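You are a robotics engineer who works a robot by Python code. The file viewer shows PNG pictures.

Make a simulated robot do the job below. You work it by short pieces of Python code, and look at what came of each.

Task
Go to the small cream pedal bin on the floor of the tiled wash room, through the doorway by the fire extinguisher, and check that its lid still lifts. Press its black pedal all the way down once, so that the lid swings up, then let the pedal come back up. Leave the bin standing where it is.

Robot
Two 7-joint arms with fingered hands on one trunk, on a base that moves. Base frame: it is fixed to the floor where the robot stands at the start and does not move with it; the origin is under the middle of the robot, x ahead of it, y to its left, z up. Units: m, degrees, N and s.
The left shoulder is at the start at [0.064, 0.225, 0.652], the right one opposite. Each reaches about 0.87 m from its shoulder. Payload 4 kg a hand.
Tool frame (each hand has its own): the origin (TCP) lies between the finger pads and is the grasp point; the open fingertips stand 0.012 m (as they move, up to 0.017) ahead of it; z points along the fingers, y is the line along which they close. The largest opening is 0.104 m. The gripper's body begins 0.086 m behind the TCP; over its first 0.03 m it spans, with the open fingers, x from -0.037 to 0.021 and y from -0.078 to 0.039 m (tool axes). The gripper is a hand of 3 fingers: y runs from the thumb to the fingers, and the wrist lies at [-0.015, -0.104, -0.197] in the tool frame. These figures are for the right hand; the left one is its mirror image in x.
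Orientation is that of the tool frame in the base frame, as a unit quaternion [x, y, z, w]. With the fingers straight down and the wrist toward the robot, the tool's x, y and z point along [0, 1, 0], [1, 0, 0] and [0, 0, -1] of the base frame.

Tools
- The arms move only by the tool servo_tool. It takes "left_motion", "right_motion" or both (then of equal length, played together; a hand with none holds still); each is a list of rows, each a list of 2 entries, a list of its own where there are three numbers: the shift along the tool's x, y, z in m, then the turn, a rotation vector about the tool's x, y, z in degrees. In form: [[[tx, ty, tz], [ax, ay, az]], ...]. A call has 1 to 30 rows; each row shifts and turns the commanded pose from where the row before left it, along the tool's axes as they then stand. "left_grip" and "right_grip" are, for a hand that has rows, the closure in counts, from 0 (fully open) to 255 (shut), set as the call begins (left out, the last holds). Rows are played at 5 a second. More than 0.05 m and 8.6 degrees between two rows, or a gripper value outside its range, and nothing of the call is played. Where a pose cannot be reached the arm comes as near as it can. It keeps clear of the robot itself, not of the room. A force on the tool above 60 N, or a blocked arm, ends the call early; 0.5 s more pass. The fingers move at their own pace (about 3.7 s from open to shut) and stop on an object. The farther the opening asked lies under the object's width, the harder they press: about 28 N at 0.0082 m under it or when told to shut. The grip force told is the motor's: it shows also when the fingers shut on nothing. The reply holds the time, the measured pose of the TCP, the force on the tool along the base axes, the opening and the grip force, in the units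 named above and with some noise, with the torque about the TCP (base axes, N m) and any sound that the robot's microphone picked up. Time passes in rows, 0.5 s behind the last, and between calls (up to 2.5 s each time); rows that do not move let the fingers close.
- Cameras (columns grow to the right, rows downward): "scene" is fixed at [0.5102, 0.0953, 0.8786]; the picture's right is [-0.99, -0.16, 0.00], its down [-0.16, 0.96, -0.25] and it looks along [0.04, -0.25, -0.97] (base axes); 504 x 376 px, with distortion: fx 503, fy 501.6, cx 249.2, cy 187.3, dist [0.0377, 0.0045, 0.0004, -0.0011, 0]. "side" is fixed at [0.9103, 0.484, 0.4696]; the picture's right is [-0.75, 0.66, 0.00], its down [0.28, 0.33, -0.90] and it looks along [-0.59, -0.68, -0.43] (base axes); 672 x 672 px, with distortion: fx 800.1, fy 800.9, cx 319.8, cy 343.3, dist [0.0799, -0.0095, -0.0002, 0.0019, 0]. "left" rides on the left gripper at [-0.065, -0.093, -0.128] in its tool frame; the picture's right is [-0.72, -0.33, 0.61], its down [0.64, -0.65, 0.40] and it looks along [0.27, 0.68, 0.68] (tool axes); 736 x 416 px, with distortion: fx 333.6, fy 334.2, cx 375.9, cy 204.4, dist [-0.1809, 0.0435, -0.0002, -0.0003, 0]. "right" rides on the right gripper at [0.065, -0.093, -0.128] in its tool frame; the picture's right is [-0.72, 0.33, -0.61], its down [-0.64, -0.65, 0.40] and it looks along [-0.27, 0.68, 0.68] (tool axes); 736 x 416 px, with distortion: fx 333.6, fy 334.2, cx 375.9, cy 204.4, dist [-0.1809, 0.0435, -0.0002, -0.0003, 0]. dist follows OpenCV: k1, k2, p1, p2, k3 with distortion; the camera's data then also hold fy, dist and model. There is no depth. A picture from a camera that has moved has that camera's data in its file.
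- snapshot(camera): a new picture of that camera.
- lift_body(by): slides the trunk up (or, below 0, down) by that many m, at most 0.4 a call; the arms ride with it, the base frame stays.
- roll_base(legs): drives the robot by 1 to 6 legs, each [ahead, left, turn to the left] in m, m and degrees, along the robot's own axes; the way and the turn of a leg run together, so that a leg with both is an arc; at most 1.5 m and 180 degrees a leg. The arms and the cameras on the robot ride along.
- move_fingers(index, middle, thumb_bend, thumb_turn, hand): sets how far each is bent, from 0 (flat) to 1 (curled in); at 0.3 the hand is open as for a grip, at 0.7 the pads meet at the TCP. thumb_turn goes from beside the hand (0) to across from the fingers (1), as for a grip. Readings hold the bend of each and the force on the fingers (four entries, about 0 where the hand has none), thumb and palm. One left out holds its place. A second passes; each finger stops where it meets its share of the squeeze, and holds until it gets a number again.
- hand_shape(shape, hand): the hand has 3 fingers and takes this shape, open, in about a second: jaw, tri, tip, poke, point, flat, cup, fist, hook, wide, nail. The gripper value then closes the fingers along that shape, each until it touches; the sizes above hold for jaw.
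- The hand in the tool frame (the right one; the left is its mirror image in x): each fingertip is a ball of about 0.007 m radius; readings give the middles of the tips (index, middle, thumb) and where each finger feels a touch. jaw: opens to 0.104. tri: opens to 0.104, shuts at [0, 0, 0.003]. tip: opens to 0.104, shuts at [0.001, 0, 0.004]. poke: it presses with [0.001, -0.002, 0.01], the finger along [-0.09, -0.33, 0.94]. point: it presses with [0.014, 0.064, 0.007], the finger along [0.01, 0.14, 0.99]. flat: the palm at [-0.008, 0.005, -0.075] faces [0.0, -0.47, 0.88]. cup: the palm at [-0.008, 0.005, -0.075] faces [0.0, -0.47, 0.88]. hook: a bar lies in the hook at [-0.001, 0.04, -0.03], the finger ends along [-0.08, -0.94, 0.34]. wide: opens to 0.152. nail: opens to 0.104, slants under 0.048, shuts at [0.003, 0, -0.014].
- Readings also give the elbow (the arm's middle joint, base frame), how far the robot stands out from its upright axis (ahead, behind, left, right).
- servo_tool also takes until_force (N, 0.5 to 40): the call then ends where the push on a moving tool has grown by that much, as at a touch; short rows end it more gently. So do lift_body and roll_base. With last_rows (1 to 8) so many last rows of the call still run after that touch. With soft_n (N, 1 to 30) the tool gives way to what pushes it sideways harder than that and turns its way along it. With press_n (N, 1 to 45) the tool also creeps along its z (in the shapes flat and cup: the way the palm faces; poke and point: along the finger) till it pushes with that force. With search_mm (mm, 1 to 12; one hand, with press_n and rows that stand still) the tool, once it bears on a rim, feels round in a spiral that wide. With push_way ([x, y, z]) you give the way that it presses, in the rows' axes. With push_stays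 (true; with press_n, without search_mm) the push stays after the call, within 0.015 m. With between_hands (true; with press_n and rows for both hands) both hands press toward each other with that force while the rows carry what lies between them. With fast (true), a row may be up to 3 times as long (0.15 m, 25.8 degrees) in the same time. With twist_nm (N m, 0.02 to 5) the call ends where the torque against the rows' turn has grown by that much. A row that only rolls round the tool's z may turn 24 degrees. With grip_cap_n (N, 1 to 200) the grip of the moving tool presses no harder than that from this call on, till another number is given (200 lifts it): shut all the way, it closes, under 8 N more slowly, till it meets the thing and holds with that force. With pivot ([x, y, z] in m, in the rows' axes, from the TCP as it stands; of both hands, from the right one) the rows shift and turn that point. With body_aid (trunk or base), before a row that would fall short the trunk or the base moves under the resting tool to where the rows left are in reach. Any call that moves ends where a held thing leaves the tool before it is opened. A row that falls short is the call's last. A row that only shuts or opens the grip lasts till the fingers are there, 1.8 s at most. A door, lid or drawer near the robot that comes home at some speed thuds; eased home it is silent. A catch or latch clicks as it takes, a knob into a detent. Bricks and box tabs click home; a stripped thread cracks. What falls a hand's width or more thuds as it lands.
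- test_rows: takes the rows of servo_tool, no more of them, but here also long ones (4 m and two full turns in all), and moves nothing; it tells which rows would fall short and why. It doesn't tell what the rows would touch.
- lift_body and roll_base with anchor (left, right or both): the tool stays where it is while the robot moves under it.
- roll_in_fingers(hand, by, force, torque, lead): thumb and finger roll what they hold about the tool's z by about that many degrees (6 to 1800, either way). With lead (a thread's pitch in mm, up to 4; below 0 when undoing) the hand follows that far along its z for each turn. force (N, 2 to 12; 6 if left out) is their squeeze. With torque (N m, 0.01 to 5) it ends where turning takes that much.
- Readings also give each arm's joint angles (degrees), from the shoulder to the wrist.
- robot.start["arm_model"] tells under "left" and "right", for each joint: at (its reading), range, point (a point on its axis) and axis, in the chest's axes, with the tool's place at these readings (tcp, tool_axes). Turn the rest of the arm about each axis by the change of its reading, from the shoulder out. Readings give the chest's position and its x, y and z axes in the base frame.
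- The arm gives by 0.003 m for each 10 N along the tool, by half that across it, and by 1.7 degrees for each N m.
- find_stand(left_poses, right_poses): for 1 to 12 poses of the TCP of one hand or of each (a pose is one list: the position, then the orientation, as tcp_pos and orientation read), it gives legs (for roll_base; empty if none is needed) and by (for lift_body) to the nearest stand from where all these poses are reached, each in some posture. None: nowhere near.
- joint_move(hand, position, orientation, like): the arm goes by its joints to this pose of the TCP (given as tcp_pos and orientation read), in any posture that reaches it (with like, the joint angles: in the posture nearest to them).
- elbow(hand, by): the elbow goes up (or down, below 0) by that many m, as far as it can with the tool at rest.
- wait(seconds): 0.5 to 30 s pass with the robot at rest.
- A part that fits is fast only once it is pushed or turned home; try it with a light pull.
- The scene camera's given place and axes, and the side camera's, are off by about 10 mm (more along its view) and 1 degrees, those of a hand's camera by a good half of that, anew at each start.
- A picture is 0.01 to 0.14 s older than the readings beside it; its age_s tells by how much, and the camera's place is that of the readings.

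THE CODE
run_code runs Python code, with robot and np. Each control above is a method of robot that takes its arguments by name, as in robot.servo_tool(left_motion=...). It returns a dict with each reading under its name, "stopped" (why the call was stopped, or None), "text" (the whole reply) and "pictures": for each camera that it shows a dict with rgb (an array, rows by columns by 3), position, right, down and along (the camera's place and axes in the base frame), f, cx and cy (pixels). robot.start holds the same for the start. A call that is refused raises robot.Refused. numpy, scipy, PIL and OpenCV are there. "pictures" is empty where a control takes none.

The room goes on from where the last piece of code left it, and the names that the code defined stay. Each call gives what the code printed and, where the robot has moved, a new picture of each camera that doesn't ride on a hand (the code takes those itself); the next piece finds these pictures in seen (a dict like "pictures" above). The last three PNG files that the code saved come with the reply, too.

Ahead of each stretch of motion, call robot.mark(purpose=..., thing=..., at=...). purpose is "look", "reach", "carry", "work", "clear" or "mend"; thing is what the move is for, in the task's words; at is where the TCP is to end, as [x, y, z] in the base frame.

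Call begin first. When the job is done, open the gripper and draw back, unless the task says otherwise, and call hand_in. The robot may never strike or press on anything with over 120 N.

Request:
begin()

```text
The code runs in /workdir/runs/start0.
time_s: 0.0
left_tcp_pos: [0.3941, 0.196, 0.2528]
left_orientation: [0.707, 0.707, -0.001, 0.0]
left_ft_force: [0.1, 0.8, 0.4]
left_wrist_torque: [0.02, 0.01, 0.03]
left_gripper_width: 0.1036
left_finger_force: 0.1
left_shape: jaw
left_bend: [0.3, 0.3, 0.3, 0.97]
left_finger forces: [0.0, 0.0, 0.0, 0.0, 0.0, 0.1]
left_fingertips: [[-0.0058, 0.0574, 0.0027], [0.0111, 0.0588, 0.0044], [-0.0009, -0.0592, 0.0019]]
left_joint angles: [-17.1, 14.6, -13.9, 134.2, 0.8, -78.4, 16.2]
left_elbow: [-0.0017, 0.2962, 0.3437]
right_tcp_pos: [0.3456, -0.1431, 0.2825]
right_orientation: [0.707, 0.707, 0.001, -0.001]
right_ft_force: [0.2, -1.0, 0.2]
right_wrist_torque: [0.01, 0.0, 0.01]
right_gripper_width: 0.1036
right_finger_force: 0.0
right_shape: jaw
right_bend: [0.3, 0.3, 0.3, 0.97]
right_finger forces: [0.0, 0.0, 0.0, 0.1, 0.0, 0.1]
right_fingertips: [[0.0062, 0.0579, 0.0034], [-0.0106, 0.059, 0.0038], [-0.0002, -0.0588, 0.0021]]
right_joint angles: [-21.6, 11.5, -26.4, 143.6, -12.0, -85.1, 20.1]
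right_elbow: [-0.0275, -0.2684, 0.3464]
trunk travel left (down, up): [-0.066, 0.874]
robot x, y, heading: [-0.0017, -0.003, 0.1]
stands out: [0.47, 0.346, 0.357, 0.338]
chest position: [-0.0012, -0.0016, 0.6513]
chest axes: [[1.0, 0.0, 0.0008], [0.0, 1.0, 0.0017], [-0.0008, -0.0017, 1.0]]
at 0 s; pictures: scene, side
```

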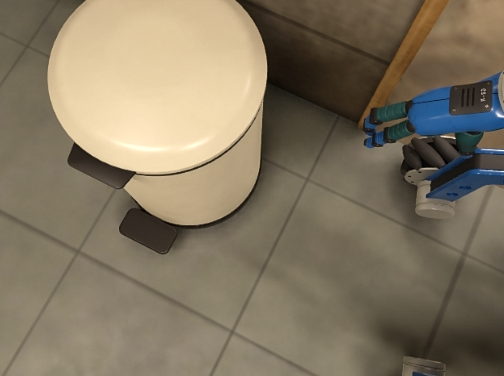

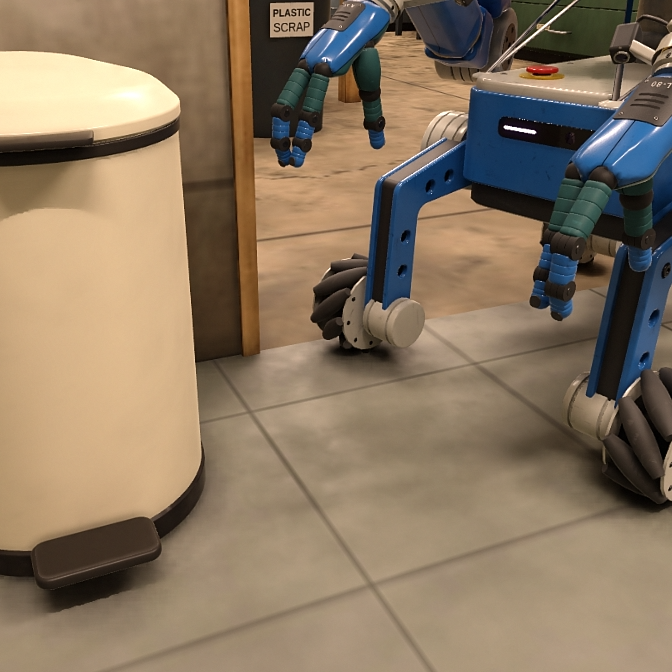

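```python
from PIL import Image
import cv2
print({k:v for k,v in robot.start.items() if k not in('pictures','text')})
P={}
for c in ['scene','side','left','right']:
    r=robot.snapshot(camera=c)
    P[c]=r['pictures'][c]
    print(c,{k:v for k,v in P[c].items() if k!='rgb'})
Image.fromarray(P['left']['rgb']).save('l.png')
Image.fromarray(P['right']['rgb']).save('r.png')
Image.fromarray(P['scene']['rgb']).resize((1512,1128),Image.LANCZOS).save('s.png')
```

```text
{'stopped': None, 'time_s': 0.0, 'left_tcp_pos': [0.3941, 0.196, 0.2528], 'left_orientation': [0.707, 0.707, -0.001, 0.0], 'left_ft_force': [0.1, 0.8, 0.4], 'left_wrist_torque': [0.02, 0.01, 0.03], 'left_gripper_width': 0.1036, 'left_finger_force': 0.1, 'left_shape': 'jaw', 'left_bend': [0.3, 0.3, 0.3, 0.97], 'left_finger forces': [0.0, 0.0, 0.0, 0.0, 0.0, 0.1], 'left_fingertips': [[-0.0058, 0.0574, 0.0027], [0.0111, 0.0588, 0.0044], [-0.0009, -0.0592, 0.0019]], 'left_joint angles': [-17.1, 14.6, -13.9, 134.2, 0.8, -78.4, 16.2], 'left_elbow': [-0.0017, 0.2962, 0.3437], 'right_tcp_pos': [0.3456, -0.1431, 0.2825], 'right_orientation': [0.707, 0.707, 0.001, -0.001], 'right_ft_force': [0.2, -1.0, 0.2], 'right_wrist_torque': [0.01, 0.0, 0.01], 'right_gripper_width': 0.1036, 'right_finger_force': 0.0, 'right_shape': 'jaw', 'right_bend': [0.3, 0.3, 0.3, 0.97], 'right_finger forces': [0.0, 0.0, 0.0, 0.1, 0.0, 0.1], 'right_fingertips': [[0.0062, 0.0579, 0.0034], [-0.0106, 0.059, 0.0038], [-0.0002, -0.0588, 0.0021]], 'right_joint angles': [-21.6, 11.5, -26.4, 143.6, -12.0, -85.1, 20.1], 'right_elbow': [-0.0275, -0.2684, 0.3464], 'trunk travel left (down, up)': [-0.066, 0.874], 'robot x, y, heading': [-0.0017, -0.003, 0.1], 'stands out': [0.47, 0.346, 0.357, 0.338], 'chest position': [-0.0012, -0.0016, 0.6513], 'chest axes':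 [[1.0, 0.0, 0.0008], [0.0, 1.0, 0.0017], [-0.0008, -0.0017, 1.0]], 'arm_model': {'left': {'at': [-17.1, 14.62, -13.87, 134.18, 0.83, -78.43, 16.17], 'range': [[-66.0, 170.0], [-23.0, 147.0], [-147.0, 147.0], [2.0, 144.0], [-164.0, 164.0], [-115.0, 115.0], [-172.0, 172.0]], 'point': [[0.0705, 0.1561, -0.0006], [0.0644, 0.2259, 0.0002], [0.0362, 0.2487, -0.0887], [-0.0019, 0.2975, -0.3061], [0.1006, 0.2716, -0.2914], [0.2905, 0.2125, -0.2032], [0.3236, 0.2124, -0.2471]], 'axis': [[-0.0002, -0.9558, -0.2939], [0.9556, 0.0864, -0.2818], [0.2944, -0.2377, 0.9256], [-0.2165, -0.96, -0.1776], [-0.8727, 0.2719, -0.4056], [-0.2228, -0.9609, -0.1647], [-0.6007, 0.0023, 0.7995]], 'slides': [False, False, False, False, False, False, False], 'tcp': [0.3947, 0.1968, -0.4005], 'tool_axes': [[0.0001, 1.0, -0.0028], [1.0, -0.0001, -0.0014], [-0.0014, -0.0028, -1.0]]}, 'right': {'at': [-21.55, 11.47, -26.38, 143.62, -11.95, -85.15, 20.14], 'range': [[-66.0, 170.0], [-23.0, 147.0], [-147.0, 147.0], [2.0, 144.0], [-164.0, 164.0], [-115.0, 115.0], [-172.0, 172.0]], 'point': [[0.0705, -0.1539, 0.0], [0.0629, -0.2234, 0.0015], [0.0278, -0.2407, -0.0862], [-0.0288, -0.2709, -0.3029], [0.067, -0.2307, -0.2784], [0.2407, -0.1558, -0.171], [0.2738, -0.1558, -0.2149]], 'axis': [[0.0002, -0.9548, 0.2972], [-0.9298, 0.1092, 0.3515], [-0.3663, -0.1798, -0.913], [0.3804, -0.9244, 0.0294], [0.7985, 0.3443, 0.4937], [0.2755, -0.9383, 0.2088], [0.6008, -0.0014, -0.7994]], 'slides': [False, False, False, False, False, False, False], 'tcp': [0.3449, -0.141, -0.3684], 'tool_axes': [[-0.0003, 1.0, -0.002], [1.0, 0.0003, -0.0013], [-0.0013, -0.002, -1.0]]}}}
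scene {'position': array([0.5102, 0.0953, 0.8786]), 'right': array([-0.9869, -0.1615,  0.    ]), 'down': array([-0.1564,  0.9558, -0.2489]), 'along': array([ 0.0402, -0.2457, -0.9685]), 'f': 503.0, 'cx': 249.2, 'cy': 187.3, 'fy': 501.6, 'dist': array([ 0.0377,  0.0045,  0.0004, -0.0011,  0.    ]), 'model': 'radial', 'age_s': 0.084}
side {'position': array([0.9103, 0.484 , 0.4696]), 'right': array([-0.7546,  0.6562,  0.    ]), 'down': array([ 0.285 ,  0.3278, -0.9007]), 'along': array([-0.591 , -0.6797, -0.4344]), 'f': 800.1, 'cx': 319.8, 'cy': 343.3, 'fy': 800.9, 'dist': array([ 0.0799, -0.0095, -0.0002,  0.0019,  0.    ]), 'model': 'radial', 'age_s': 0.065}
left {'position': array([0.3018, 0.1309, 0.3819]), 'right': array([-0.327 , -0.7177, -0.6148]), 'down': array([-0.6531,  0.6418, -0.4019]), 'along': array([ 0.683 ,  0.2701, -0.6786]), 'f': 333.6, 'cx': 375.9, 'cy': 204.4, 'fy': 334.2, 'dist': array([-0.1809,  0.0435, -0.0002, -0.0003,  0.    ]), 'model': 'radial', 'age_s': 0.042}
right {'position': array([ 0.2516, -0.0781,  0.4114]), 'right': array([ 0.3262, -0.7199,  0.6126]), 'down': array([-0.6525, -0.6404, -0.4051]), 'along': array([ 0.684 , -0.2676, -0.6786]), 'f': 333.6, 'cx': 375.9, 'cy': 204.4, 'fy': 334.2, 'dist': array([-0.1809,  0.0435, -0.0002, -0.0003,  0.    ]), 'model': 'radial', 'age_s': 0.043}
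at 0 s; pictures: l.png, r.png, s.png
```

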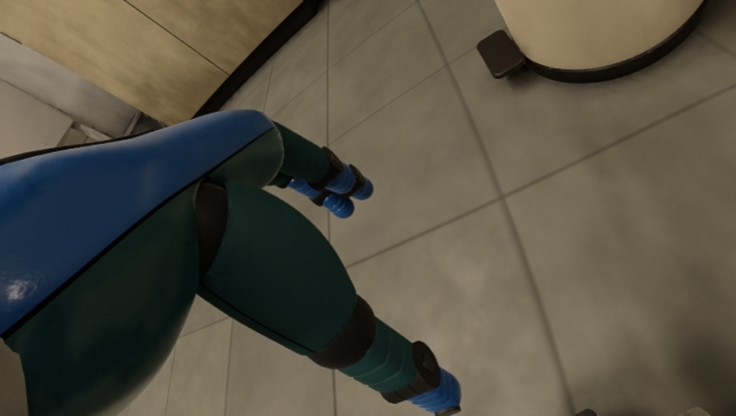

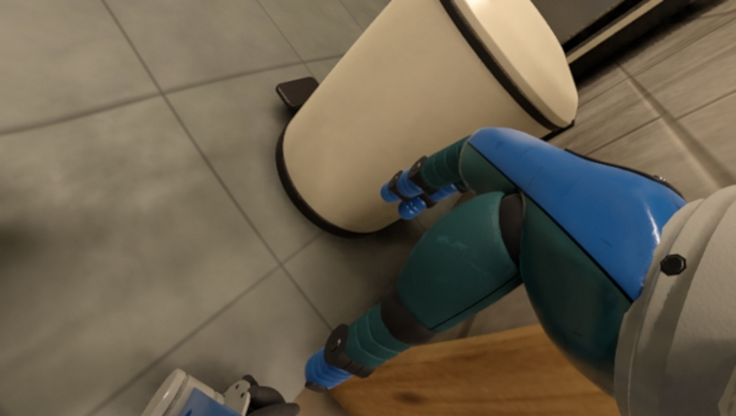

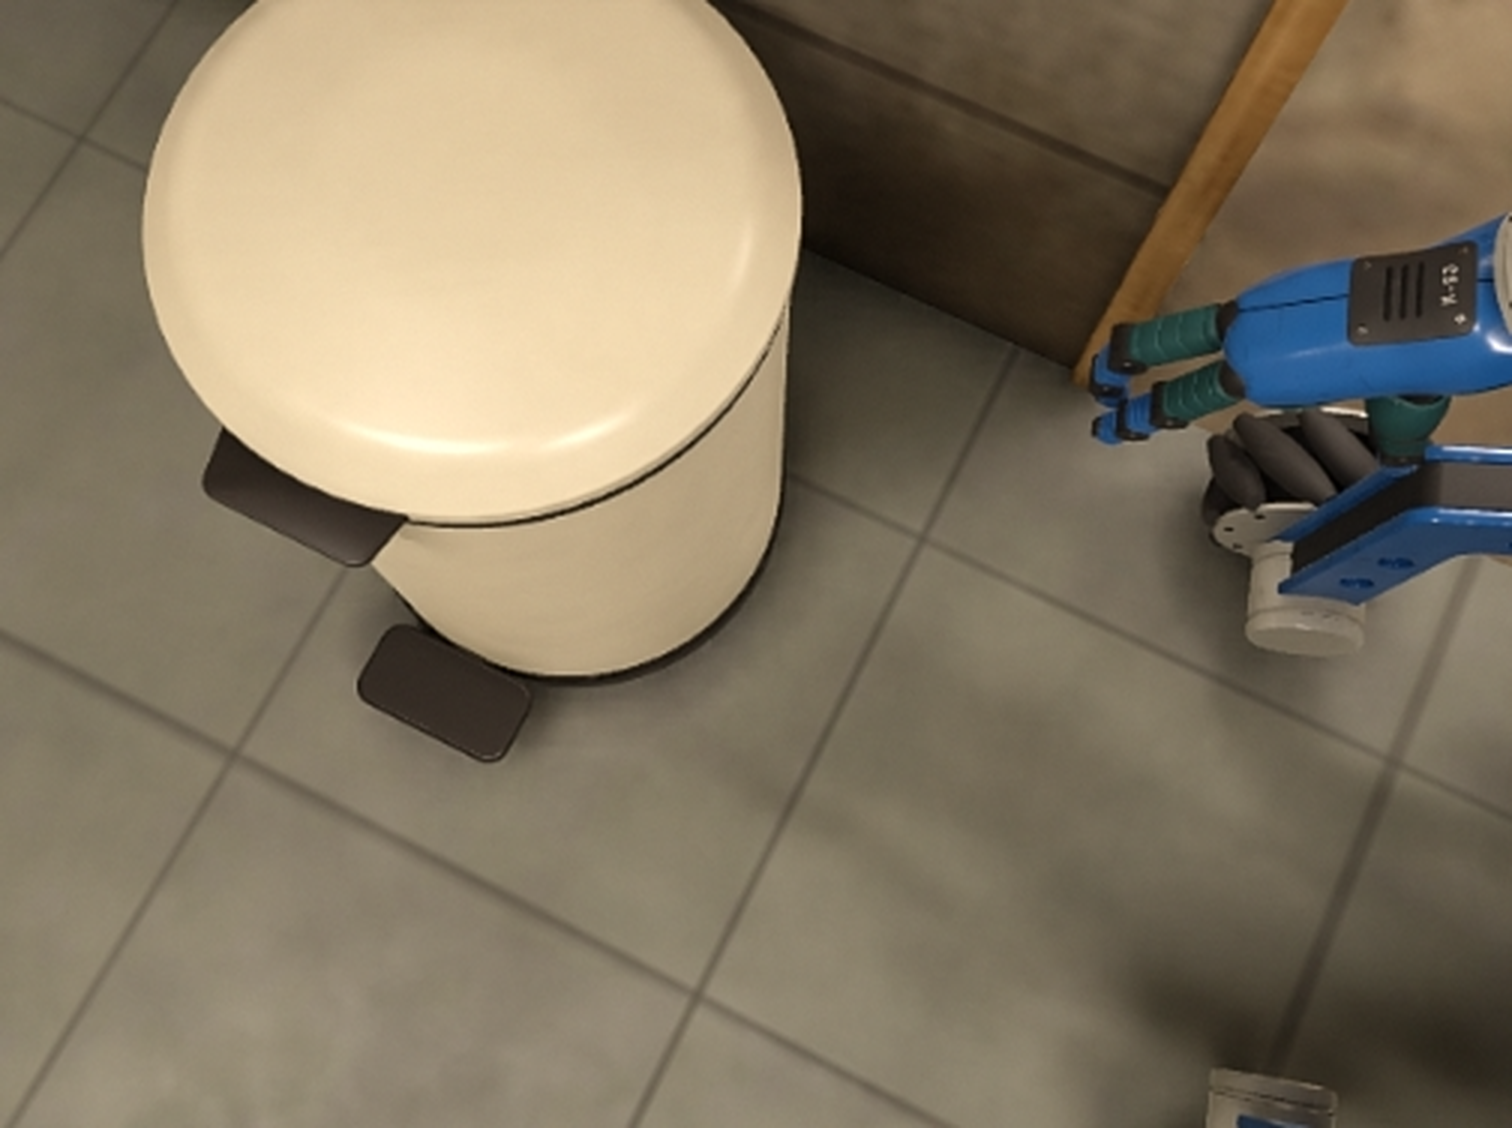

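```python
def ray(c,u,v):
    K=np.array([[c['f'],0,c['cx']],[0,c['fy'],c['cy']],[0,0,1]])
    x,y=cv2.undistortPoints(np.array([[[u,v]]],float),K,np.array(c['dist'],float))[0,0]
    d=x*c['right']+y*c['down']+c['along']
    return np.array(c['position']),d/np.linalg.norm(d)
def proj(c,p):
    d=np.array(p)-c['position']
    X=np.array([d@c['right'],d@c['down'],d@c['along']])
    K=np.array([[c['f'],0,c['cx']],[0,c['fy'],c['cy']],[0,0,1]])
    return cv2.projectPoints(X[None],np.zeros(3),np.zeros(3),K,np.array(c['dist'],float))[0][0,0]
def tri(rs):
    A=np.zeros((3,3));b=np.zeros(3)
    for o,d in rs:
        M=np.eye(3)-np.outer(d,d);A+=M;b+=M@o
    p=np.linalg.solve(A,b)
    return p,[round(float(np.linalg.norm(np.cross(p-o,d))),4) for o,d in rs]
def onz(c,u,v,z):
    o,d=ray(c,u,v);return o+d*(z-o[2])/d[2]
def crop(c,x0,y0,x1,y1,s,name,gain=1.6):
    im=np.clip(c['rgb'][y0:y1,x0:x1].astype(float)*gain,0,255).astype(np.uint8)
    im=cv2.resize(im,None,fx=s,fy=s,interpolation=cv2.INTER_CUBIC)
    Image.fromarray(im).save(name)
crop(P['scene'],100,190,200,270,10,'a.png')
crop(P['side'],10,490,210,630,5,'b.png')
crop(P['left'],460,10,560,100,10,'c.png')
```

```text
at 0 s; pictures: a.png, b.png, c.png
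```

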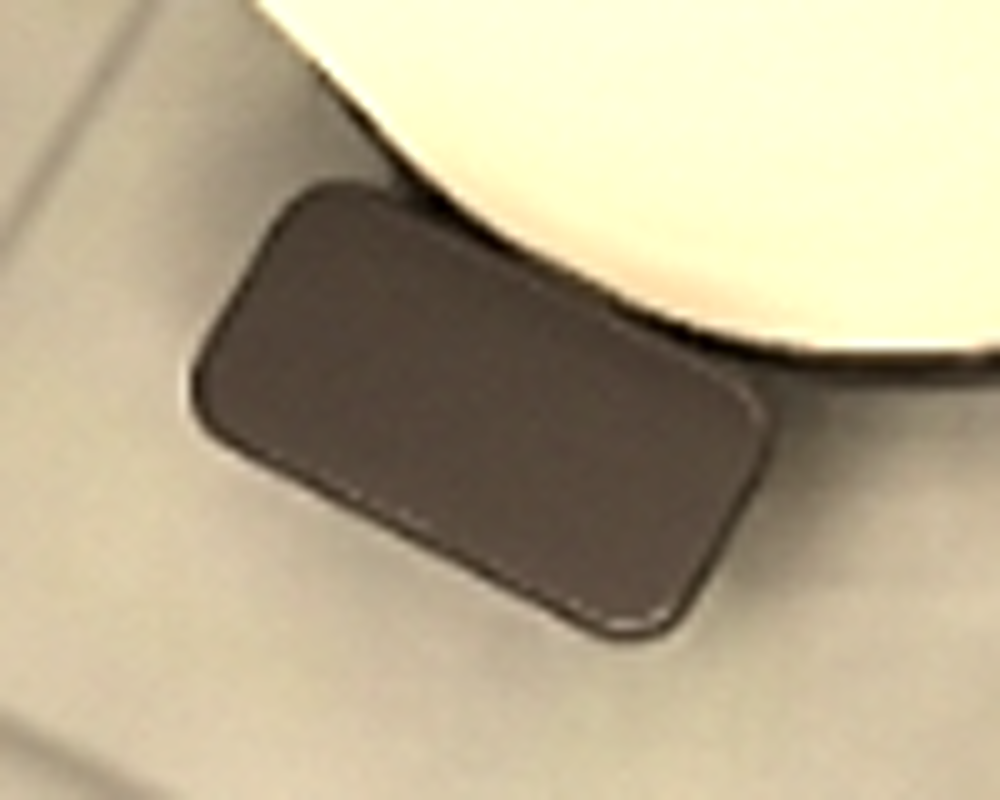

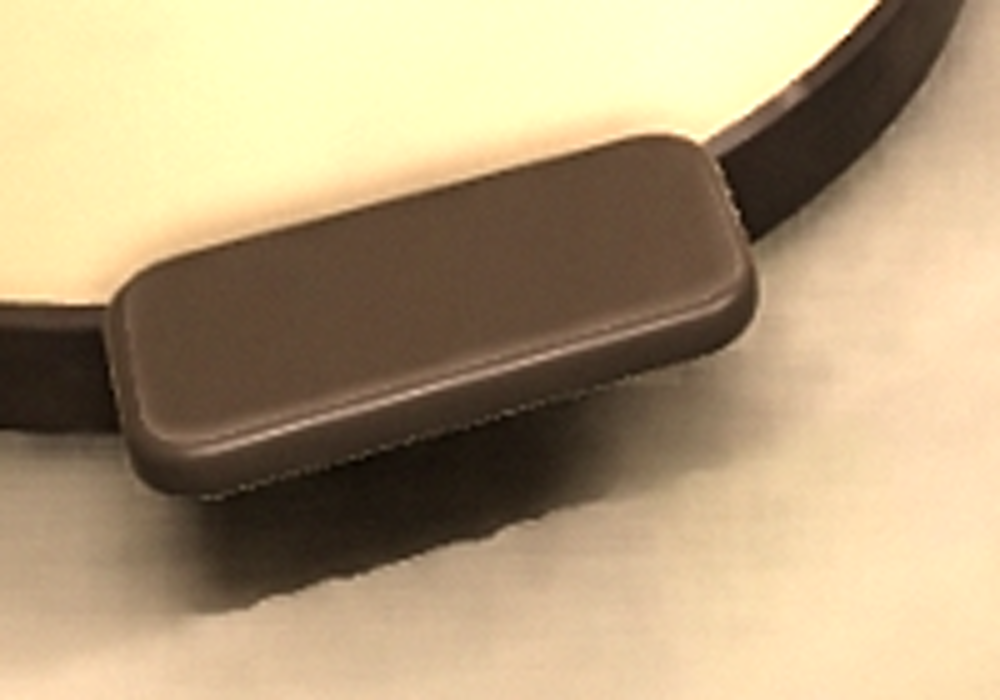

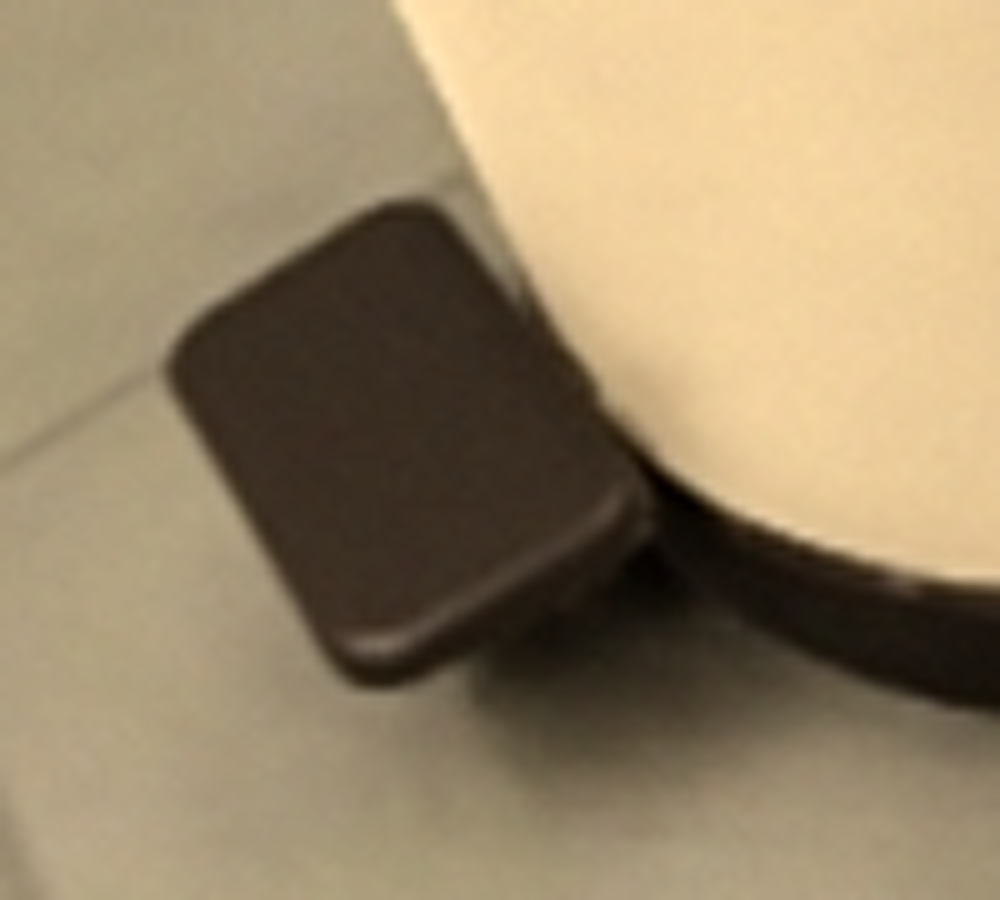

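```python
def px(x0,y0,s,u,v): return (x0+(u+.5)/s-.5,y0+(v+.5)/s-.5)
sc=lambda u,v:px(100,190,10,u,v); sd=lambda u,v:px(10,490,5,u,v); lf=lambda u,v:px(460,10,10,u,v)
obs={'far_in':dict(scene=sc(325,188),side=sd(130,285),left=lf(410,203)),
'far_out':dict(scene=sc(198,395),side=sd(160,450),left=lf(172,365)),
'near_out':dict(scene=sc(640,628),side=sd(740,285),left=lf(368,650)),
'near_in':dict(scene=sc(765,412),side=sd(685,143),left=lf(635,485)),
'mid':dict(scene=sc(482,408),side=sd(432,288),left=lf(395,420)),
'tileX':dict(scene=(922/3,538/3),side=(249,411),right=(281,264)),
'tileY':dict(scene=(697/3,993/3),side=(371,584),left=(502,197),right=(163,93)),
'tileZ':dict(scene=(236/3,754/3),left=(447,64)),
'tab_near':dict(scene=(358/3,565/3),side=(88,135)),
'jamb':dict(scene=(1078/3,384/3),side=(245,355)),
}
T={}
for k,o in obs.items():
    T[k],e=tri([ray(P[c],*uv) for c,uv in o.items()])
    print(k,T[k].round(4),e,{c:onz(P[c],*uv,0 if k[:2] in('ti','ja') else T[k][2]).round(3)[:2] for c,uv in o.items()})
from scipy.spatial.transform import Rotation as Rot
s=robot.start
for h in ['left','right']:
    R=Rot.from_quat(s[h+'_orientation'])
    for t in s[h+'_fingertips']:
        p=np.array(s[h+'_tcp_pos'])+R.apply(t)
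        print(h,p.round(3),proj(P['scene'],p).round(1),proj(P['side'],p).round(1),proj(P[h],p).round(1))
crop(P['right'],260,55,340,125,10,'a.png')
crop(P['side'],0,30,220,230,5,'b.png',1.1)
```

```text
far_in [ 0.741  -0.0511  0.0435] [0.0068, 0.0046, 0.0039] {'scene': array([ 0.734, -0.048]), 'side': array([ 0.746, -0.05 ]), 'left': array([ 0.747, -0.055])}
far_out [ 0.7536 -0.0112  0.0431] [0.0058, 0.0041, 0.0025] {'scene': array([ 0.748, -0.01 ]), 'side': array([ 0.758, -0.012]), 'left': array([ 0.758, -0.012])}
near_out [0.6708 0.0138 0.0443] [0.0048, 0.003, 0.0035] {'scene': array([0.667, 0.016]), 'side': array([0.674, 0.015]), 'left': array([0.675, 0.011])}
near_in [ 0.6582 -0.0258  0.0438] [0.0057, 0.0037, 0.0052] {'scene': array([ 0.654, -0.022]), 'side': array([ 0.662, -0.023]), 'left': array([ 0.663, -0.031])}
mid [ 0.706  -0.0188  0.0429] [0.0062, 0.0041, 0.0035] {'scene': array([ 0.7  , -0.016]), 'side': array([ 0.71 , -0.019]), 'left': array([ 0.71 , -0.022])}
tileX [ 0.4528 -0.1565  0.0086] [0.0069, 0.0054, 0.0035] {'scene': array([ 0.445, -0.159]), 'side': array([ 0.45 , -0.169]), 'right': array([ 0.46 , -0.156])}
tileY [0.5397 0.1227 0.0039] [0.0056, 0.0035, 0.0015, 0.0049] {'scene': array([0.534, 0.123]), 'side': array([0.54 , 0.123]), 'left': array([0.542, 0.121]), 'right': array([0.549, 0.126])}
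tileZ [0.8142 0.0342 0.0166] [0.0008, 0.0008] {'scene': array([0.82 , 0.034]), 'left': array([0.837, 0.029])}
tab_near [ 0.6711 -0.015   0.3615] [0.0044, 0.0044] {'scene': array([ 0.667, -0.013]), 'side': array([ 0.671, -0.024])}
jamb [ 0.369  -0.2761  0.0041] [0.0068, 0.0068] {'scene': array([ 0.363, -0.273]), 'side': array([ 0.369, -0.289])}
left [0.451 0.19  0.25 ] [286.1 409.6] [538.2 301.6] [359.2 193.6]
left [0.453 0.207 0.248] [282.7 425. ] [557.6 311.5] [341.8 210.5]
left [0.335 0.195 0.251] [387.6 433.1] [634.4 263.8] [433.4 380.9]
right [ 0.404 -0.137  0.279] [362.8 142.9] [294.9 167. ] [393.2 191.8]
right [ 0.405 -0.154  0.279] [363.2 130.5] [283.6 164.6] [411.5 208. ]
right [ 0.287 -0.143  0.28 ] [457.4 151.9] [373.9 147.8] [323.1 378.3]
at 0 s; pictures: a.png, b.png
```

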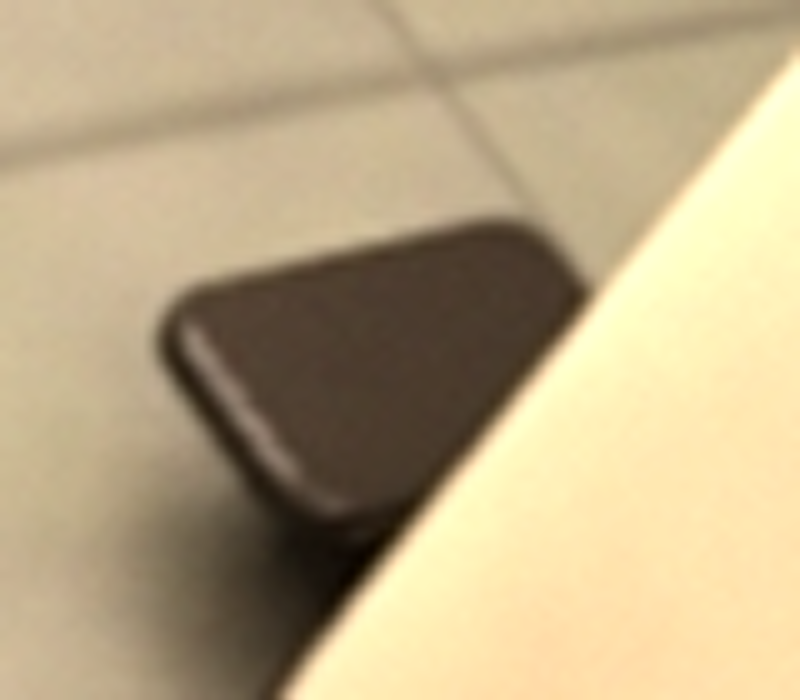

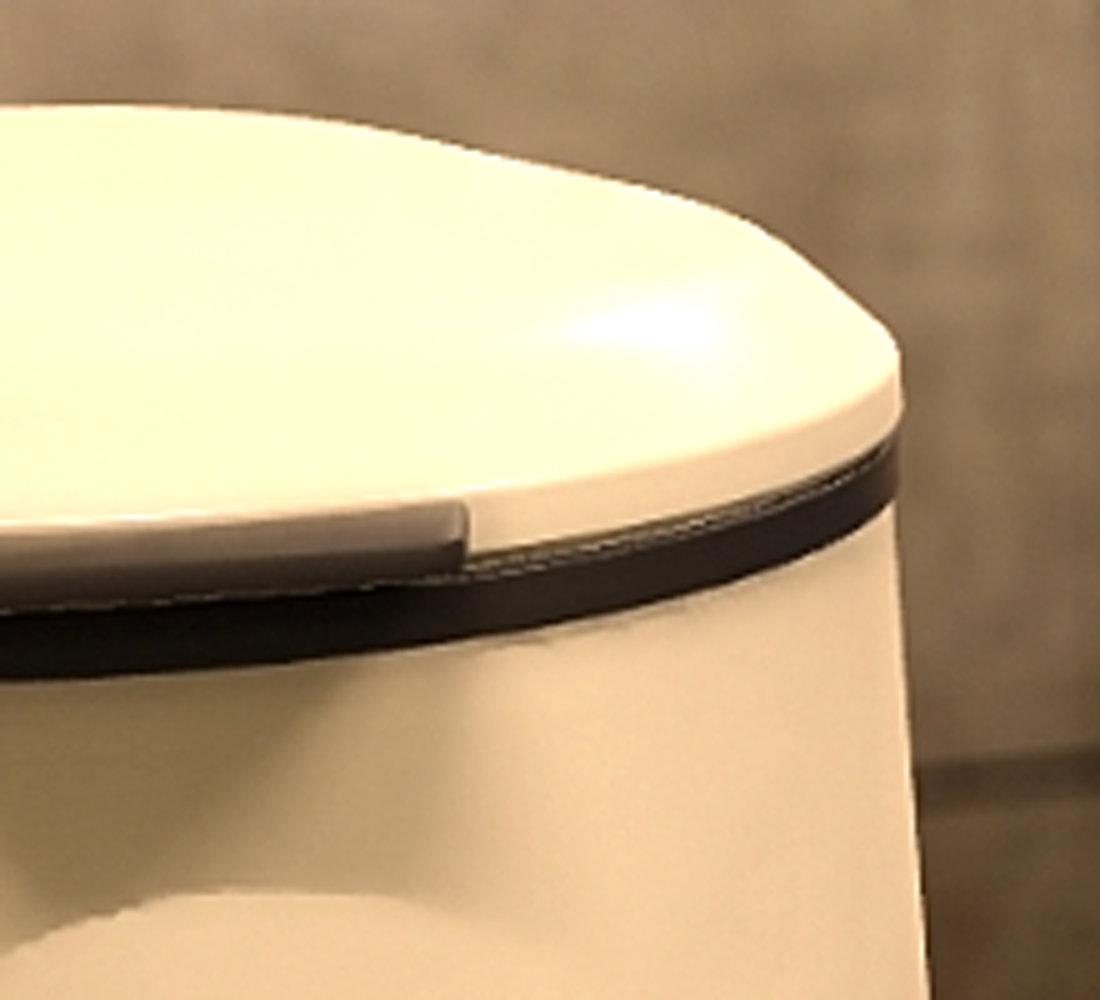

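```python
def floor_map(c,z=0,xr=(-0.6,1.9),yr=(-0.9,1.6),res=0.003):
    xs=np.arange(xr[1],xr[0],-res);ys=np.arange(yr[1],yr[0],-res)
    X,Y=np.meshgrid(xs,ys,indexing='ij')
    D=np.stack([X,Y,np.full_like(X,z)],-1)-c['position']
    a=D@c['along'];x=D@c['right']/a;y=D@c['down']/a
    r2=x*x+y*y;k=c['dist'];f=1+k[0]*r2+k[1]*r2*r2
    u=c['f']*x*f+c['cx'];v=c['fy']*y*f+c['cy']
    bad=(a<=0.02)|(r2>4)
    u[bad]=-9
    im=cv2.remap(c['rgb'],u.astype(np.float32),v.astype(np.float32),cv2.INTER_LINEAR)
    im=np.clip(im*1.5,0,255).astype(np.uint8)
    for g in np.arange(-1,2,0.25):
        i=int((xr[1]-g)/res);j=int((yr[1]-g)/res)
        cv2.line(im,(0,i),(im.shape[1],i),(0,120,255),1);cv2.putText(im,'x%.2f'%g,(2,i-2),0,0.4,(255,255,0))
        cv2.line(im,(j,0),(j,im.shape[0]),(0,120,255),1);cv2.putText(im,'y%.2f'%g,(j+2,12),0,0.4,(255,255,0))
    return im
Image.fromarray(np.hstack([floor_map(P['left']),floor_map(P['right'])])).save('a.png')
Image.fromarray(np.hstack([floor_map(P['scene'],xr=(-.3,1.0),yr=(-.65,.65),res=.0016),floor_map(P['side'],xr=(-.3,1.0),yr=(-.65,.65),res=.0016)])).save('b.png')
crop(P['left'],0,0,400,220,4,'c.png',1.8)
from scipy.optimize import least_squares
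def circ(pts):
    pts=np.array(pts)[:,:2]
    r=least_squares(lambda q:np.linalg.norm(pts-q[:2],axis=1)-q[2],[.66,-.16,.12]);return r.x.round(4),np.abs(r.fun).max()
print('lid',circ([onz(P['scene'],u/3,v/3,0.362) for u,v in [(143,230),(175,370),(300,485),(470,522),(620,485),(740,385),(802,210),(770,75),(200,55)]]))
print('base',circ([onz(P['left'],u,v,0.0) for u,v in [(535,73),(560,81),(590,82),(630,73),(665,56),(690,35),(705,12)]]))
print('base r',circ([onz(P['right'],u,v,0.0) for u,v in [(280,135),(275,160),(283,190),(305,217),(335,235),(360,237)]]))
for uv,z in [((1203/3,500/3),.076),((1210/3,440/3),.11),((1260/3,410/3),.13)]:print('wheel',onz(P['scene'],*uv,z).round(3))
```

```text
lid (array([ 0.6553, -0.1557,  0.1235]), np.float64(0.001300120867613927))
base (array([ 0.6702, -0.1714,  0.13  ]), np.float64(0.0011969172786695514))
base r (array([ 0.6638, -0.1519,  0.1193]), np.float64(0.0007247027643736415))
wheel [ 0.3   -0.184  0.076]
wheel [ 0.309 -0.206  0.11 ]
wheel [ 0.29  -0.219  0.13 ]
at 0 s; pictures: a.png, b.png, c.png
```

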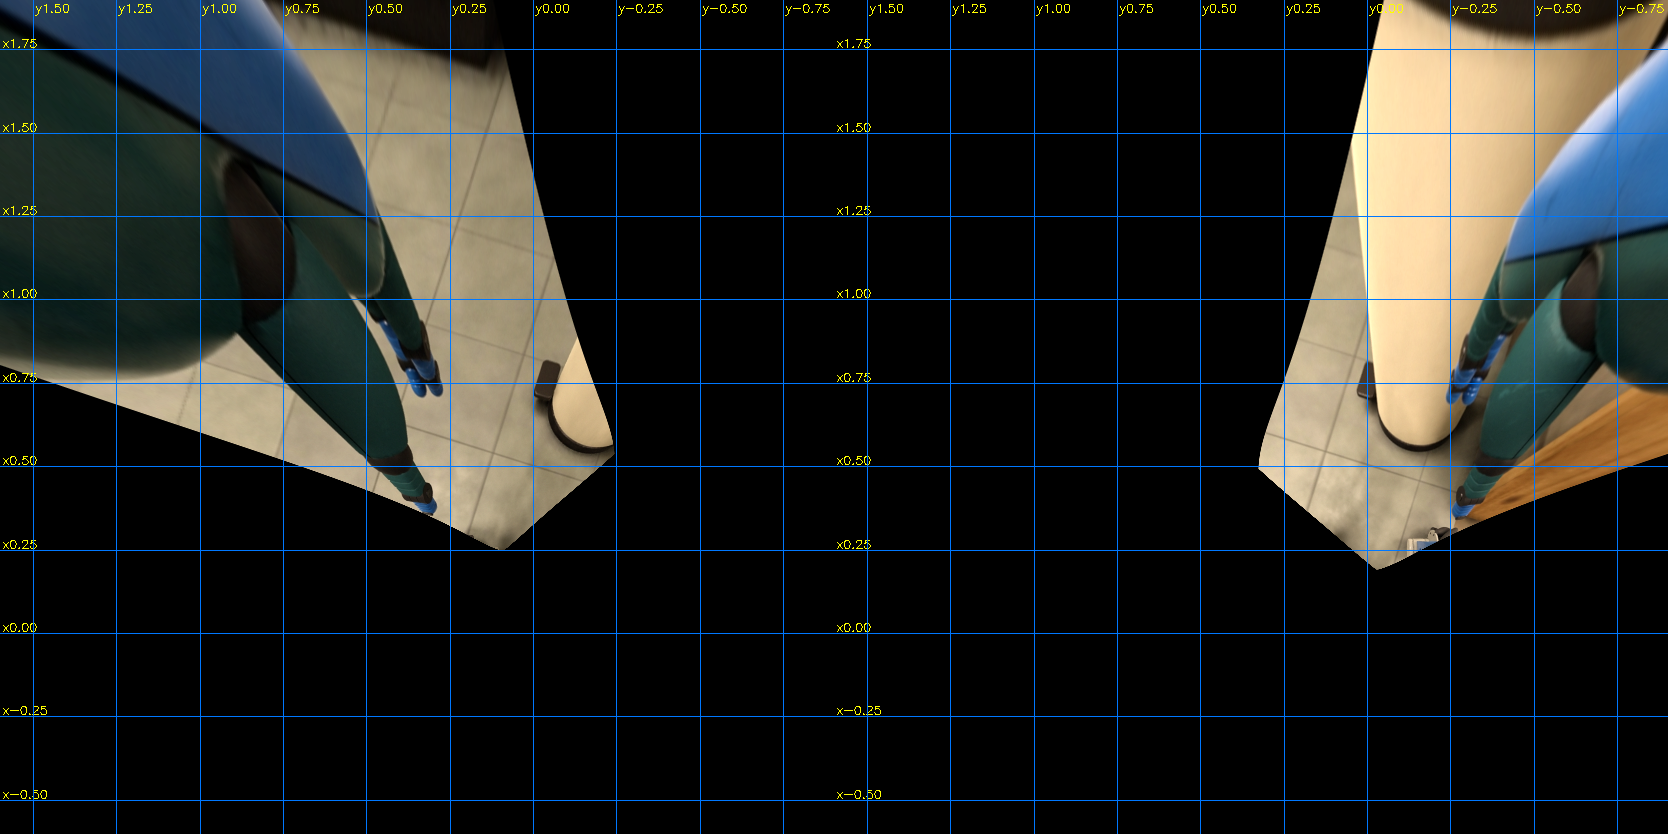

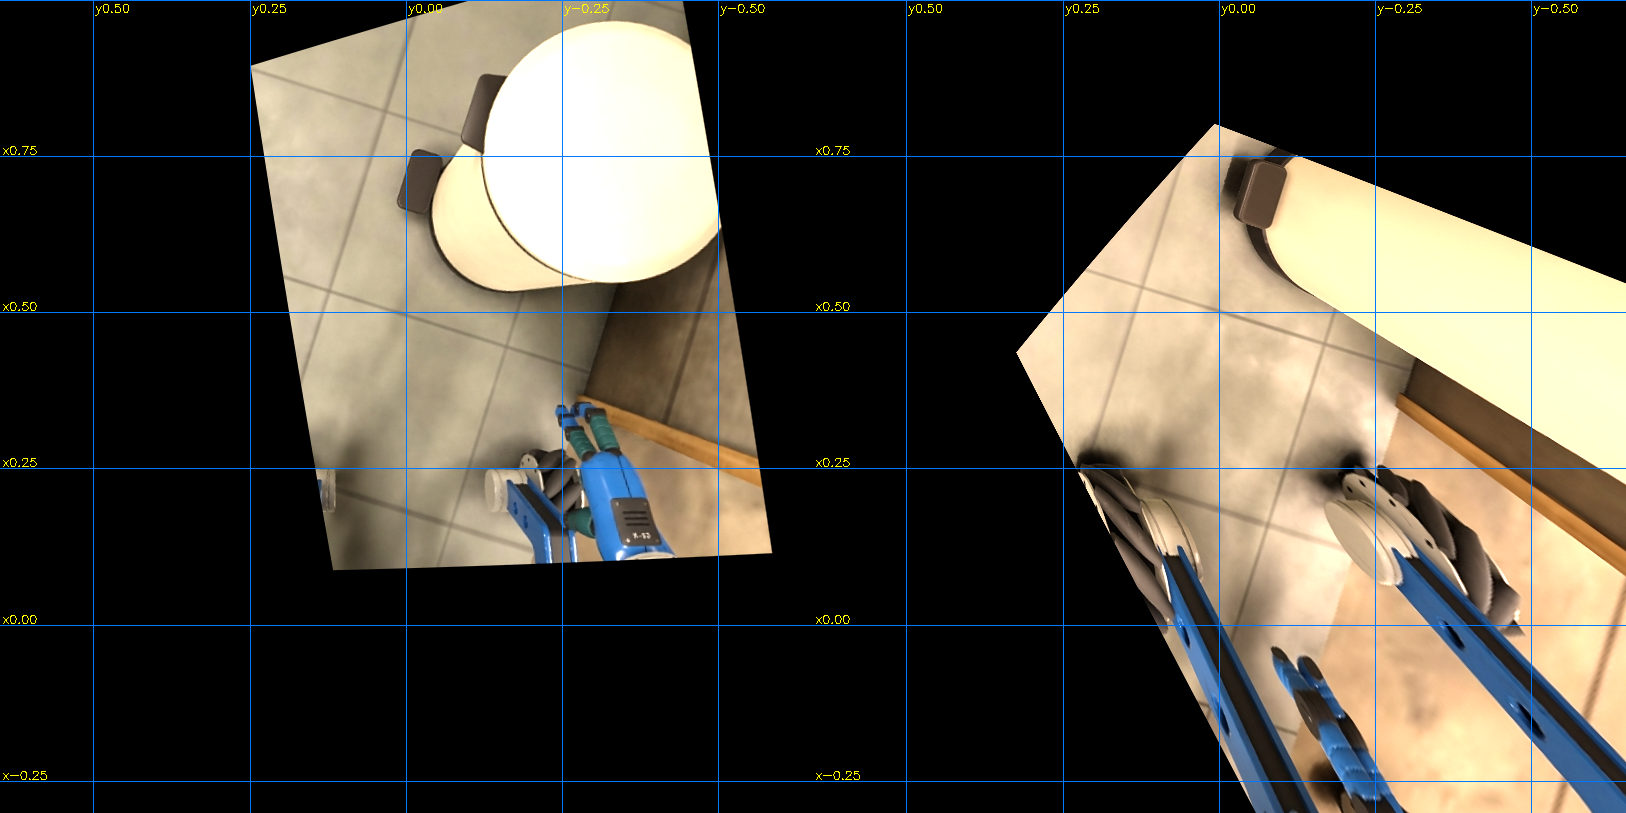

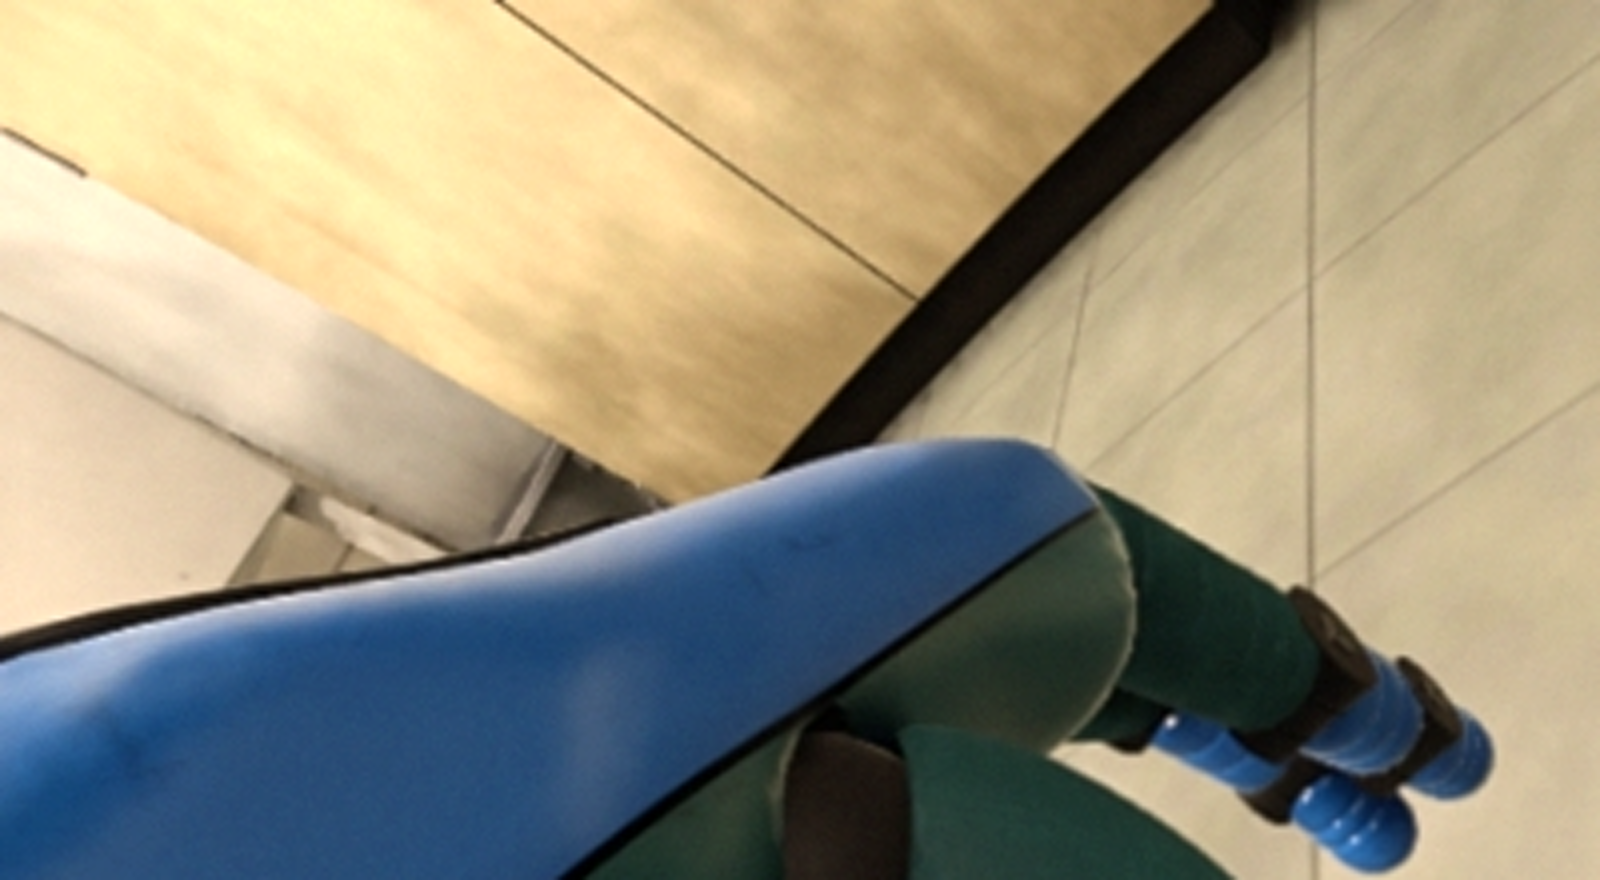

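```python
BIN=np.array([0.662,-0.160]);n=np.array([0.29,0.957,0]);tg=np.array([0.957,-0.29,0])
PED=np.array([0.707,-0.018,0.042])
R0=Rot.from_matrix(np.array([[0,1,0],[1,0,0],[0,0,-1]]).T)
TIP=np.array([0.001,-0.002,0.01]);FD=np.array([-0.09,-0.33,0.94])
def ori(yaw,tilt,lean):
    return Rot.from_rotvec(-tg*np.radians(lean))*Rot.from_euler('z',yaw,degrees=True)*Rot.from_euler('y',-tilt,degrees=True)*R0
def rows(p,R,way):
    out=[]
    for q,Q in way:
        out.append([R.inv().apply(np.array(q)-p).tolist(),np.degrees((R.inv()*Q).as_rotvec()).tolist()]);p=np.array(q);R=Q
    return out
p0=np.array(s['right_tcp_pos']);Q0=Rot.from_quat(s['right_orientation'])
for (bx,by,bh),(yaw,tilt,lean) in [((.22,.28,0),(-40,14,12)),((.25,.30,0),(-40,14,12)),((.28,.34,-15),(-45,14,12)),((.33,.39,-25),(-50,14,12))]:
    Q=ori(yaw,tilt,lean);B=Rot.from_euler('z',bh,degrees=True)
    way=[]
    for z in (0.08,0.04,0.008):
        t=PED+0.005*n;t[2]=z;tcp=t-Q.apply(TIP)
        way.append((B.inv().apply(tcp-[bx,by,0]),B.inv()*Q))
    print((bx,by,bh),'finger',Q.apply(FD).round(2),'wrist',(tcp+Q.apply([-.015,-.104,-.197])).round(3),'rel',way[-1][0].round(3))
    print(robot.test_rows(right_motion=rows(p0,Q0,way))['text'])
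for k,a,b in [('mcp_mid',(1230,318),(303,70)),('mcp_idx',(1232,382),(322,76)),('pip_mid',(1125,345),(283,110)),('pip_idx',(1162,403),(310,118))]:
    p,e=tri([ray(P['scene'],a[0]/3,a[1]/3),ray(P['side'],*b)]);print(k,Q0.inv().apply(p-p0).round(3),e)
```

```text
(0.22, 0.28, 0) finger [-0.19 -0.21 -0.96] wrist [0.594 0.104 0.171] rel [ 0.488 -0.292  0.018]
right hand would fall short: row 1 (row 1: the arm would meet the robot's body; short by 0.007 m and 1.0 degrees; another posture of the arm reaches the last pose; with body_aid the robot looks for a place from which the rows are in reach)
right fingertips at the last pose, as now bent (base frame): [[0.535, -0.32, 0.033], [0.525, -0.334, 0.035], [0.442, -0.258, -0.002]]
(0.25, 0.3, 0) finger [-0.19 -0.21 -0.96] wrist [0.594 0.104 0.171] rel [ 0.458 -0.312  0.018]
right hand would fall short: row 1 (row 1: the arm would meet the robot's body; short by 0.012 m and 2.0 degrees; another posture of the arm reaches the last pose; with body_aid the robot looks for a place from which the rows are in reach)
right fingertips at the last pose, as now bent (base frame): [[0.505, -0.34, 0.033], [0.495, -0.354, 0.036], [0.412, -0.278, -0.002]]
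(0.28, 0.34, -15) finger [-0.19 -0.19 -0.96] wrist [0.602 0.115 0.169] rel [ 0.504 -0.229  0.018]
right hand would fall short: row 1 (row 1: the arm would meet the robot's body; short by 0.015 m and 2.0 degrees; another posture of the arm reaches the last pose; with body_aid the robot looks for a place from which the rows are in reach)
right fingertips at the last pose, as now bent (base frame): [[0.556, -0.248, 0.034], [0.548, -0.264, 0.036], [0.454, -0.204, -0.003]]
(0.33, 0.39, -25) finger [-0.19 -0.18 -0.97] wrist [0.611 0.124 0.166] rel [ 0.512 -0.204  0.018]
right hand would fall short: row 1 (row 1: the arm would meet the robot's body; short by 0.011 m and 1.0 degrees; another posture of the arm reaches the last pose; with body_aid the robot looks for a place from which the rows are in reach)
right fingertips at the last pose, as now bent (base frame): [[0.565, -0.219, 0.034], [0.559, -0.235, 0.037], [0.46, -0.183, -0.004]]
mcp_mid [-0.012  0.029 -0.084] [0.0019, 0.0019]
mcp_idx [ 0.011  0.024 -0.08 ] [0.0016, 0.0016]
pip_mid [-0.01   0.058 -0.049] [0.0008, 0.0008]
pip_idx [ 0.009  0.039 -0.042] [0.0004, 0.0004]
at 0 s; pictures: scene, side
```

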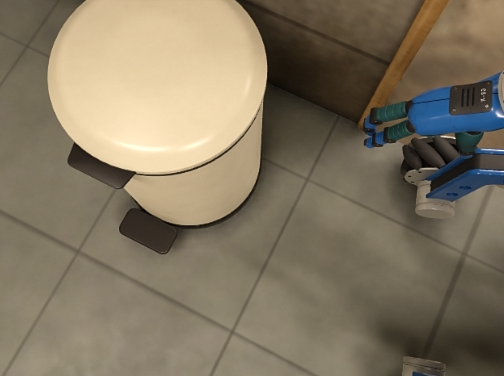

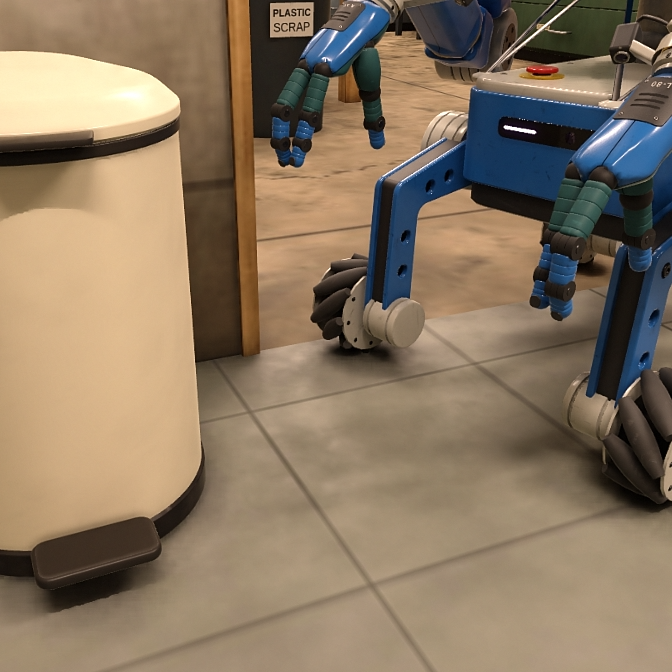

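```python
from scipy.spatial.transform import Slerp
def path(pa,Qa,pb,Qb,N,ctrl=None):
    sl=Slerp([0,1],Rot.concatenate([Qa,Qb]));out=[]
    if ctrl is None: ctrl=(pa+pb)/2
    for i in range(1,N+1):
        u=i/N;t=0.5*u+0.5*(3*u*u-2*u**3)
        out.append(((1-t)**2*pa+2*t*(1-t)*ctrl+t*t*pb,sl(min(t,1))))
    return out
def trial(st,o,verbose=True):
    bx,by,bh=st;Q=ori(*o);B=Rot.from_euler('z',bh,degrees=True)
    rel=lambda p:B.inv().apply(p-[bx,by,0])
    def tc(z):
        t=PED+0.005*n;t[2]=z;return t-Q.apply(TIP)
    way=path(p0,Q0,rel(tc(.07)),B.inv()*Q,12,rel(tc(.2)+0.03*n-0.02*tg))
    way+=[(rel(tc(z)),B.inv()*Q) for z in(.04,.025,.008)]
    txt=robot.test_rows(right_motion=rows(p0,Q0,way))['text'].split('\n')[0]
    print(st,o,'finger',Q.apply(FD).round(2),'rel',way[-1][0].round(3),txt[:260])
for st in [(.18,.26,0),(.20,.24,0),(.22,.28,0),(.2,.3,0),(.26,.34,-15),(.24,.30,-15)]:
    for o in [(-40,14,12),(-35,6,10)]:
        trial(st,o)
```

```text
(0.18, 0.26, 0) (-40, 14, 12) finger [-0.19 -0.21 -0.96] rel [ 0.528 -0.272  0.018] every row is in reach
(0.18, 0.26, 0) (-35, 6, 10) finger [-0.29 -0.1  -0.95] rel [ 0.529 -0.273  0.018] every row is in reach
(0.2, 0.24, 0) (-40, 14, 12) finger [-0.19 -0.21 -0.96] rel [ 0.508 -0.252  0.018] right hand would fall short: row 12 (row 12: the arm would meet the robot's body; short by 0.006 m and 1.0 degrees; another posture of the arm reaches the last pose; with body_aid the robot looks for a place from which the rows are in reach)
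(0.2, 0.24, 0) (-35, 6, 10) finger [-0.29 -0.1  -0.95] rel [ 0.509 -0.253  0.018] every row is in reach
(0.22, 0.28, 0) (-40, 14, 12) finger [-0.19 -0.21 -0.96] rel [ 0.488 -0.292  0.018] right hand would fall short: row 12 (row 12: the arm would meet the robot's body; short by 0.013 m and 2.0 degrees; another posture of the arm reaches the last pose; with body_aid the robot looks for a place from which the rows are in reach)
(0.22, 0.28, 0) (-35, 6, 10) finger [-0.29 -0.1  -0.95] rel [ 0.489 -0.293  0.018] every row is in reach
(0.2, 0.3, 0) (-40, 14, 12) finger [-0.19 -0.21 -0.96] rel [ 0.508 -0.312  0.018] every row is in reach
(0.2, 0.3, 0) (-35, 6, 10) finger [-0.29 -0.1  -0.95] rel [ 0.509 -0.313  0.018] every row is in reach
(0.26, 0.34, -15) (-40, 14, 12) finger [-0.19 -0.21 -0.96] rel [ 0.524 -0.224  0.018] right hand would fall short: row 12 (row 12: the arm would meet the robot's body; short by 0.012 m and 1.0 degrees; another posture of the arm reaches the last pose; with body_aid the robot looks for a place from which the rows are in reach)
(0.26, 0.34, -15) (-35, 6, 10) finger [-0.29 -0.1  -0.95] rel [ 0.525 -0.225  0.018] every row is in reach
(0.24, 0.3, -15) (-40, 14, 12) finger [-0.19 -0.21 -0.96] rel [ 0.533 -0.18   0.018] right hand would fall short: row 13 (row 13: the arm would meet the robot's body; short by 0.01 m and 0.0 degrees; another posture of the arm reaches the last pose; with body_aid the robot looks for a place from which the rows are in reach)
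(0.24, 0.3, -15) (-35, 6, 10) finger [-0.29 -0.1  -0.95] rel [ 0.534 -0.181  0.018] every row is in reach
at 0 s; pictures: scene, side
```

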